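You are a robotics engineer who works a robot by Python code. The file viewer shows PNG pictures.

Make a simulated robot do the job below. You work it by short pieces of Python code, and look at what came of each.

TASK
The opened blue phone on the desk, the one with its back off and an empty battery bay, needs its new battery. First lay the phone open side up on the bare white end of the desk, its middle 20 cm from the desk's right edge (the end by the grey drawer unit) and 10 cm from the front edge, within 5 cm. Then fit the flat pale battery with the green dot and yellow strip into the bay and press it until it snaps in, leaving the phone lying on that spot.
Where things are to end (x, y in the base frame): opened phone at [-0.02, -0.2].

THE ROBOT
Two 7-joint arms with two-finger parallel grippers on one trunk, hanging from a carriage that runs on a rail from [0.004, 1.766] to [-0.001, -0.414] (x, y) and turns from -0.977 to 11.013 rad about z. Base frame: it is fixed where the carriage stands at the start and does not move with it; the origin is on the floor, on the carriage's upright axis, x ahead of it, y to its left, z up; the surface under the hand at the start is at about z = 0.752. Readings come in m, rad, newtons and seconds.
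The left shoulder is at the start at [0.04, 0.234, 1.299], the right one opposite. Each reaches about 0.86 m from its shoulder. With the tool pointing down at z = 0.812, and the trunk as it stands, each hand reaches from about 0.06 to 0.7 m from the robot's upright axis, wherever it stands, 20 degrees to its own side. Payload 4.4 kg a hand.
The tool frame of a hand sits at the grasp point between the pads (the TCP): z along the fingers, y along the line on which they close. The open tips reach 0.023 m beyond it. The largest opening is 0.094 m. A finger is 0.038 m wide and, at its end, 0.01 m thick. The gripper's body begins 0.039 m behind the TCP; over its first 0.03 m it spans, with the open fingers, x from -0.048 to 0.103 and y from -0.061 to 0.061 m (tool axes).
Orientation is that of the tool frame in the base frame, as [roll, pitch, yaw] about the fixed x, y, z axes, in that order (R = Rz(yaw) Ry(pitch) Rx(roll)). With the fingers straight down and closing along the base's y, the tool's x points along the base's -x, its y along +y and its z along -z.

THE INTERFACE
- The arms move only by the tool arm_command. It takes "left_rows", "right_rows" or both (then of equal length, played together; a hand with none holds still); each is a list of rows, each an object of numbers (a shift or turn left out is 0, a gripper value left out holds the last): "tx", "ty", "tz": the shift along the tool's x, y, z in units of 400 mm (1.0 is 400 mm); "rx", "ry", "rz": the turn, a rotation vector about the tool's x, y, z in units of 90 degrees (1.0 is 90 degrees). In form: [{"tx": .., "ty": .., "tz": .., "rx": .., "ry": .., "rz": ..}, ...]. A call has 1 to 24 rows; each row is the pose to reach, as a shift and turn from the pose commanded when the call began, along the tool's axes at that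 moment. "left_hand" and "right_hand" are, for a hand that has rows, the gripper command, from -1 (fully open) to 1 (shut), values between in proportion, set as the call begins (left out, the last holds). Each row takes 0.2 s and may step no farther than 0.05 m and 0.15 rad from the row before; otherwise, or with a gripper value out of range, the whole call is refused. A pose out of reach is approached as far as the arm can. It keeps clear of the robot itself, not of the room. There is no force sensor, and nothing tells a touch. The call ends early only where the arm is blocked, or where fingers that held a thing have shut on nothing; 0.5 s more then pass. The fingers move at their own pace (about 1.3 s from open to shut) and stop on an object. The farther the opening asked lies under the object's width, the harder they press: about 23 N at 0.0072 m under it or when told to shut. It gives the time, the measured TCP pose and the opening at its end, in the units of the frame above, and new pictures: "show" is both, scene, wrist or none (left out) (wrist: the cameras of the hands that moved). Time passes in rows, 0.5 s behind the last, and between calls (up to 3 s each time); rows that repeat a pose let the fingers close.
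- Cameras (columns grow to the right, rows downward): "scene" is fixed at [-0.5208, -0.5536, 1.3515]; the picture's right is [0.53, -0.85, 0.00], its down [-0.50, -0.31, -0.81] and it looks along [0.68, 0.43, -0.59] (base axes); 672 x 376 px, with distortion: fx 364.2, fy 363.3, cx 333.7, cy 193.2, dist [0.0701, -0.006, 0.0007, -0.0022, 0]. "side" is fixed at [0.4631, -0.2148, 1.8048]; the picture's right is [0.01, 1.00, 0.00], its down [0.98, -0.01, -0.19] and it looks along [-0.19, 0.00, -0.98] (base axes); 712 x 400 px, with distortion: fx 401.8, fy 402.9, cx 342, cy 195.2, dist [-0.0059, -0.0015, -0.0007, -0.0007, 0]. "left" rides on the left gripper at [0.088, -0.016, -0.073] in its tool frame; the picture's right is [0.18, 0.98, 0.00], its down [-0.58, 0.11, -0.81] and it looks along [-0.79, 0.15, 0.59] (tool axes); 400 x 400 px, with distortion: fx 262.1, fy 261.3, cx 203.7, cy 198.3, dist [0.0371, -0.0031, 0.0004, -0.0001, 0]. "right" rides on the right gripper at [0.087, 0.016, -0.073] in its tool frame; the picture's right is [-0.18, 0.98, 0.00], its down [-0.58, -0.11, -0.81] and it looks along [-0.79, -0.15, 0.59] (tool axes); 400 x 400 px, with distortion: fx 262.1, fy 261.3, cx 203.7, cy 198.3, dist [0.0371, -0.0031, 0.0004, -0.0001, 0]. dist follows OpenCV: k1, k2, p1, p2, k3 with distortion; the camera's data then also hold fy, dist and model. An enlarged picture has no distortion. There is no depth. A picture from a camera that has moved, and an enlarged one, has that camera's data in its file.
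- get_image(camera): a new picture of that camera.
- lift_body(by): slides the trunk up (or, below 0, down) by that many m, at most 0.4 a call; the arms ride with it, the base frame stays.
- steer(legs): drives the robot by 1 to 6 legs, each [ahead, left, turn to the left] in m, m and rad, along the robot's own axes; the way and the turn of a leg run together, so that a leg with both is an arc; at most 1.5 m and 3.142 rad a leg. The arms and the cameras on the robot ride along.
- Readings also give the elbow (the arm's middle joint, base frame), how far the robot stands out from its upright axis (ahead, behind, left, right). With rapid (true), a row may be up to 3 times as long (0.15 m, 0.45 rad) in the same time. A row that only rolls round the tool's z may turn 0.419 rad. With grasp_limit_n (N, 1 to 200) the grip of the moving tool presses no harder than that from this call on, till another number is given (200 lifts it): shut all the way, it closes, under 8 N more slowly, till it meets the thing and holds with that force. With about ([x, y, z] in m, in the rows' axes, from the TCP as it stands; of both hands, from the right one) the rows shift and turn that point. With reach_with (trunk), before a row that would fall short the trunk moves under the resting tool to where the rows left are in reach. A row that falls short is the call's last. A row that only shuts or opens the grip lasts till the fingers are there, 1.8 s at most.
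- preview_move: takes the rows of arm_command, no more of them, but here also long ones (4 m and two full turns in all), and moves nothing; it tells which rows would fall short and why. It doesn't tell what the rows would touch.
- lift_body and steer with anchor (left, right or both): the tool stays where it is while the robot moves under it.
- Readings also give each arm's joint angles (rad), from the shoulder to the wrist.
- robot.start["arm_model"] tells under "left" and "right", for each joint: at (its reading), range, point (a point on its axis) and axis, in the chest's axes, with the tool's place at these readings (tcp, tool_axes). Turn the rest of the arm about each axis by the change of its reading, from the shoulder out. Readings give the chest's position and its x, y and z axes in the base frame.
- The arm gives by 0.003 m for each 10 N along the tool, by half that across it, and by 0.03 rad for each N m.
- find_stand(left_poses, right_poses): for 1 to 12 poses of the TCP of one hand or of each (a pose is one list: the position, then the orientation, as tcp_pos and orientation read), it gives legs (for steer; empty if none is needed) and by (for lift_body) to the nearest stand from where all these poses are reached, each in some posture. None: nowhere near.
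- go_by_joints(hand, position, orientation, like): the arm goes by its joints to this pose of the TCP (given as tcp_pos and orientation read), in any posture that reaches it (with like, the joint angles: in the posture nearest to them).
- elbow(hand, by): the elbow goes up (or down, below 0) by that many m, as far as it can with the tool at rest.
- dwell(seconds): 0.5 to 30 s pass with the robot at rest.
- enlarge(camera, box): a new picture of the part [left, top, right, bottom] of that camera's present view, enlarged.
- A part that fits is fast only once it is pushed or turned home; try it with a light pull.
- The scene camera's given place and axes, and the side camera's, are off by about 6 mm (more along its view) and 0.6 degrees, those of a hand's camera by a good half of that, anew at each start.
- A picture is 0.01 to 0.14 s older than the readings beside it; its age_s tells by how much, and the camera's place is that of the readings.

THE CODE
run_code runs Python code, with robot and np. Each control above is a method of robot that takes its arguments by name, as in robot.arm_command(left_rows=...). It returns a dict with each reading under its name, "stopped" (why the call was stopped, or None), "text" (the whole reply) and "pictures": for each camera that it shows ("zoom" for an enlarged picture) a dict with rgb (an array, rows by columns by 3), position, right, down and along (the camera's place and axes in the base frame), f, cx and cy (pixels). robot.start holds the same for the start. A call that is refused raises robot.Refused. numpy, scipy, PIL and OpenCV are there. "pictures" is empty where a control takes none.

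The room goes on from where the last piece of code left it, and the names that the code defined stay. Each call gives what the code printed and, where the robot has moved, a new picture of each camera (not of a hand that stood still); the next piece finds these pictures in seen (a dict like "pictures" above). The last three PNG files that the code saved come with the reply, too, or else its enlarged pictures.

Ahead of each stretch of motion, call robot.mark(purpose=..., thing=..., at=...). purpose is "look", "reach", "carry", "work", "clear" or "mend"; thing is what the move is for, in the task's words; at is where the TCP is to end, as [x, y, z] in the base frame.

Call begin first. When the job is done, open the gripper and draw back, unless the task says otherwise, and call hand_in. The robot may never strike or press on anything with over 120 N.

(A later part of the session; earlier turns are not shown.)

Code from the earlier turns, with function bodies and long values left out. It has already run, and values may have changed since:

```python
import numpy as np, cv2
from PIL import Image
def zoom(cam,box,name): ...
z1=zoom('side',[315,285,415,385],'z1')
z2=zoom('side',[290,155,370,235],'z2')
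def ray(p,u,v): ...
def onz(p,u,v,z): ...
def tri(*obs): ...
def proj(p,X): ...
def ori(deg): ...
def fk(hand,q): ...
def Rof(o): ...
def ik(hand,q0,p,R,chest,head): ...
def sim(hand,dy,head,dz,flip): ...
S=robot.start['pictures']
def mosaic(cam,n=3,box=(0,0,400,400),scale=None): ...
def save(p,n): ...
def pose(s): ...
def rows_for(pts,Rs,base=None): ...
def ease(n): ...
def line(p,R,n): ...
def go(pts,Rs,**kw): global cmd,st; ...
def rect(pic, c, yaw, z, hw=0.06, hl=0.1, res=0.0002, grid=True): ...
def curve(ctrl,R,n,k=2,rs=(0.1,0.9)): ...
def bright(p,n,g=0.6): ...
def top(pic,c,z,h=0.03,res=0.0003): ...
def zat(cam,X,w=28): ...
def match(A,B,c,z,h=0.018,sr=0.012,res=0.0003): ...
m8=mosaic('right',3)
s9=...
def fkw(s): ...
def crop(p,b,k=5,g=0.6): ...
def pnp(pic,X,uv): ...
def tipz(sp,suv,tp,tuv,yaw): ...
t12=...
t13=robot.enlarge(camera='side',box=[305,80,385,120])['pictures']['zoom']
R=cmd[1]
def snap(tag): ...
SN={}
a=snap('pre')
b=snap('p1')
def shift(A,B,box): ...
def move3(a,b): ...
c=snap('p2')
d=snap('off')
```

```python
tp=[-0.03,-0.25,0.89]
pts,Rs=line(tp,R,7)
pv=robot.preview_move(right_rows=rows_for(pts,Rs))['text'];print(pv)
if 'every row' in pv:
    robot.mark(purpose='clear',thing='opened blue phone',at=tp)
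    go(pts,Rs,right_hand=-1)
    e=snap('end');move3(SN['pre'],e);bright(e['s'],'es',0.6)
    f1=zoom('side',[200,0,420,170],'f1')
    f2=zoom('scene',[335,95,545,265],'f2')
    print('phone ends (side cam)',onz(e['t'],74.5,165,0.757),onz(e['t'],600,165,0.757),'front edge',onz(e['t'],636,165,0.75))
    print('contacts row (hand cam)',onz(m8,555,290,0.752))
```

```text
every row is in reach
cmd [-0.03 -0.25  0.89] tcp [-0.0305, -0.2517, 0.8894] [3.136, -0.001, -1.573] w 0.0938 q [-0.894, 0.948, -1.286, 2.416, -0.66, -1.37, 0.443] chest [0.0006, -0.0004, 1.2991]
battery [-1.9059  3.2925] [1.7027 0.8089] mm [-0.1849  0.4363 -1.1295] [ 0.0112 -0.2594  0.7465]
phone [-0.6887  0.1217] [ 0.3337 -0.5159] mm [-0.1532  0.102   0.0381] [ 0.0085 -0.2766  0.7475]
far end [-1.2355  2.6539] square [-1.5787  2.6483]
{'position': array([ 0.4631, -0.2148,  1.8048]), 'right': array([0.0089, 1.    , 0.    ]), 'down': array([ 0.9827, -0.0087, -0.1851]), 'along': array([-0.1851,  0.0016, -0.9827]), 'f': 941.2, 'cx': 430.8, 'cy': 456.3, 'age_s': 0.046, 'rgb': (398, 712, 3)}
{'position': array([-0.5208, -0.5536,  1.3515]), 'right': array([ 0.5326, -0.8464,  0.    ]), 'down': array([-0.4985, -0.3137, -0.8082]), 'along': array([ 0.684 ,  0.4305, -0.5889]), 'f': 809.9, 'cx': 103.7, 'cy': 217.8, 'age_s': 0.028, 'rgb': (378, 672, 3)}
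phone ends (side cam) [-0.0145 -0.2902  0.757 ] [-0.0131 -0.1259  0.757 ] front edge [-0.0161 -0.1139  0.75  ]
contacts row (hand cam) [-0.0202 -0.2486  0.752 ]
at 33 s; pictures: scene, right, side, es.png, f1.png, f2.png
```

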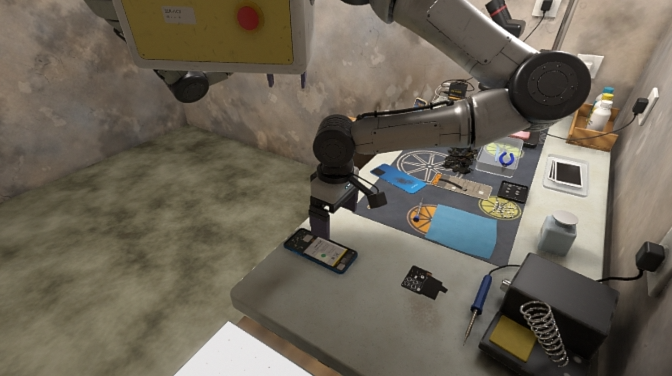

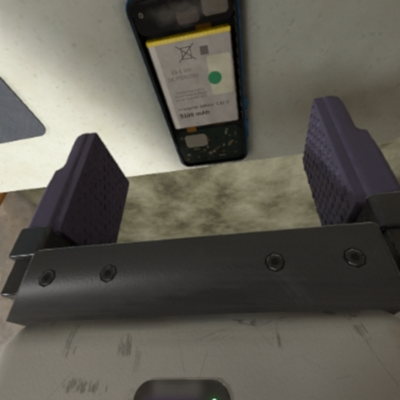

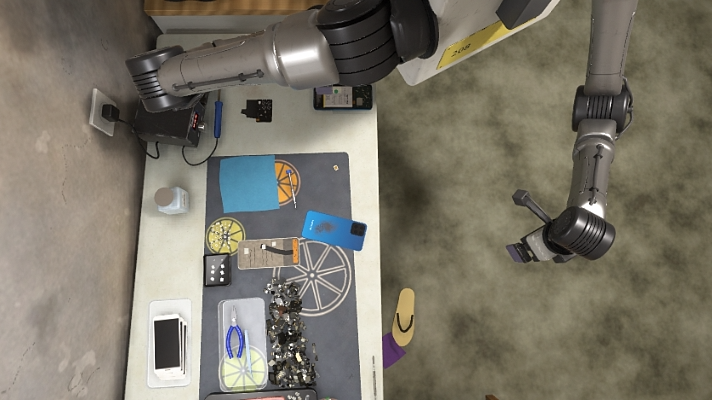

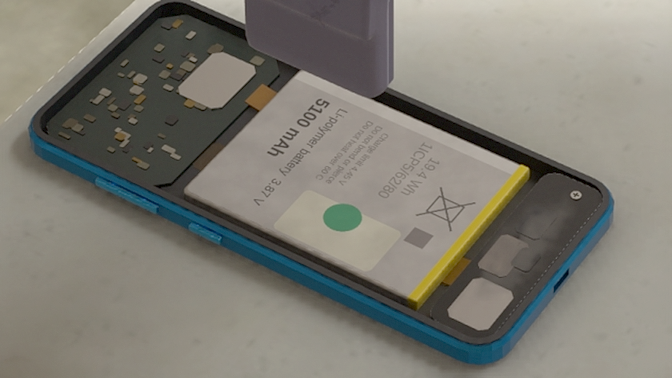

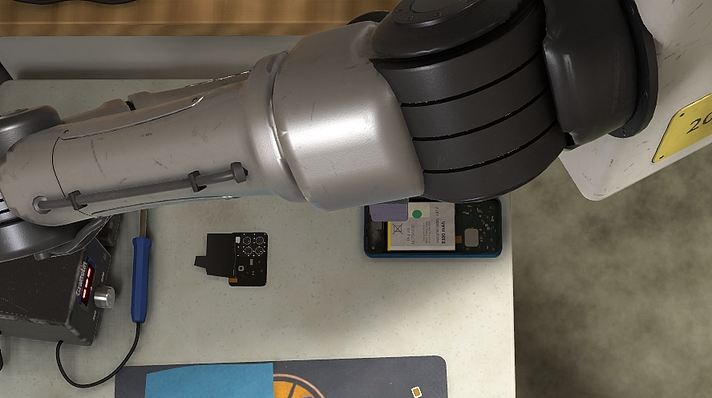

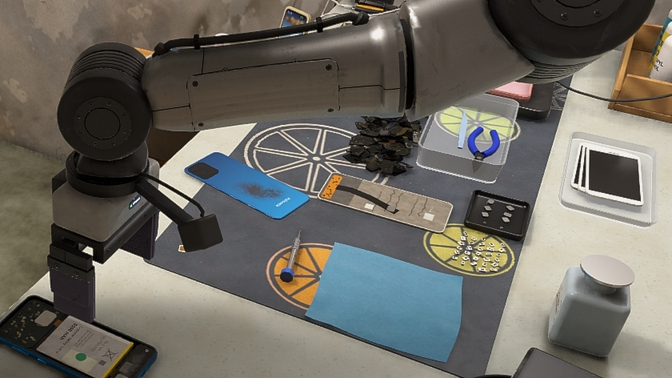

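```python
n2=robot.enlarge(camera='side',box=[290,155,370,235])['pictures']['zoom']
n1=robot.enlarge(camera='side',box=[315,285,415,385])['pictures']['zoom']
print('cover',shift(z2,n2,(235,270,300,380)),'sim',shift(z2,n2,(368,45,402,80)),'driver',shift(z2,n2,(130,65,190,200)),'pry tool',shift(z1,n1,(375,290,410,380)))
Image.fromarray(np.vstack([np.hstack([z2['rgb'],n2['rgb']]),np.hstack([S['side']['rgb'],seen['side']['rgb']])])).save('cmp.png')
```

```text
cover [-0.0004 -0.0008] sim [-0.0033  0.014 ] driver [-0.029   0.0226] pry tool [ 0.0084 -0.0073]
at 33 s; pictures: cmp.png
```

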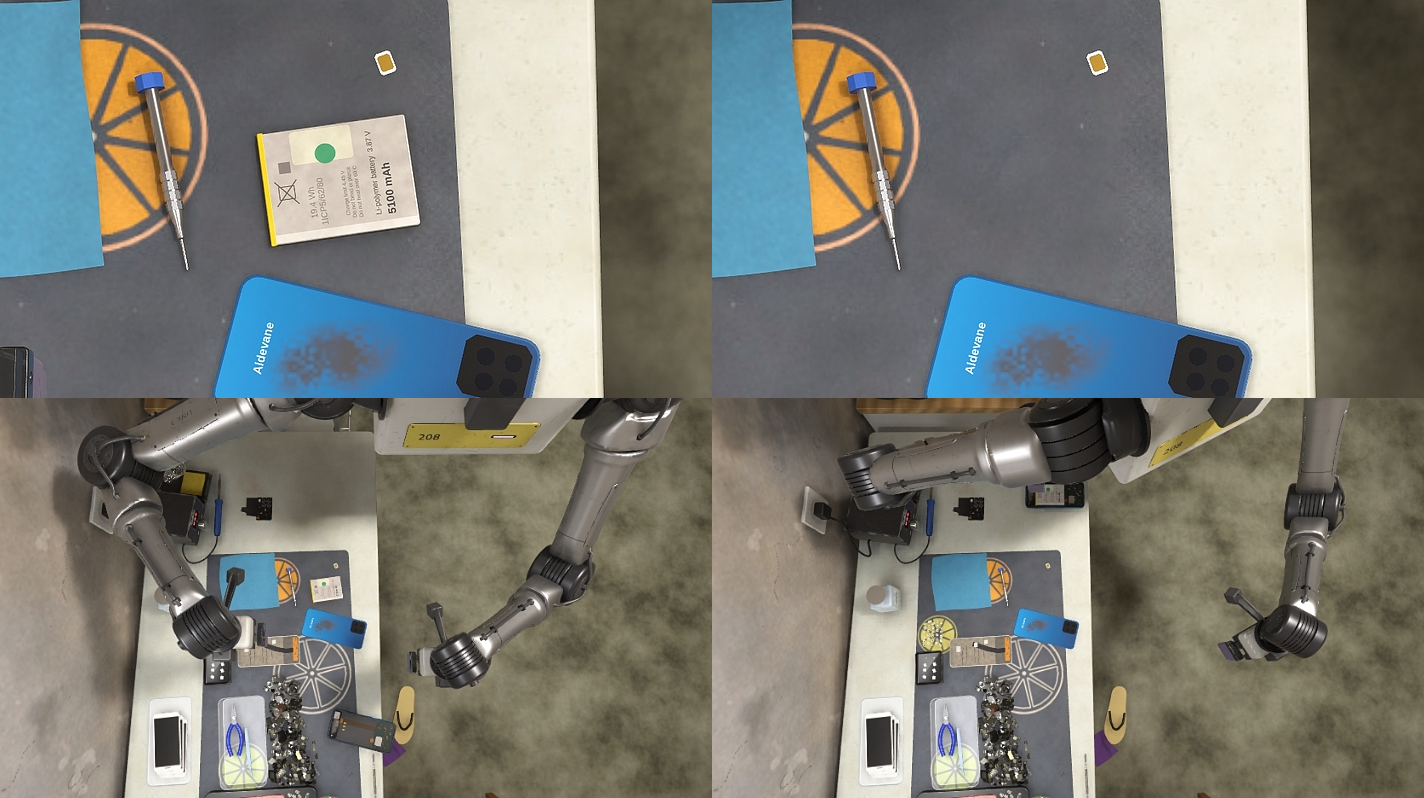

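Request:
hand_in()

```text
Handed in.
```

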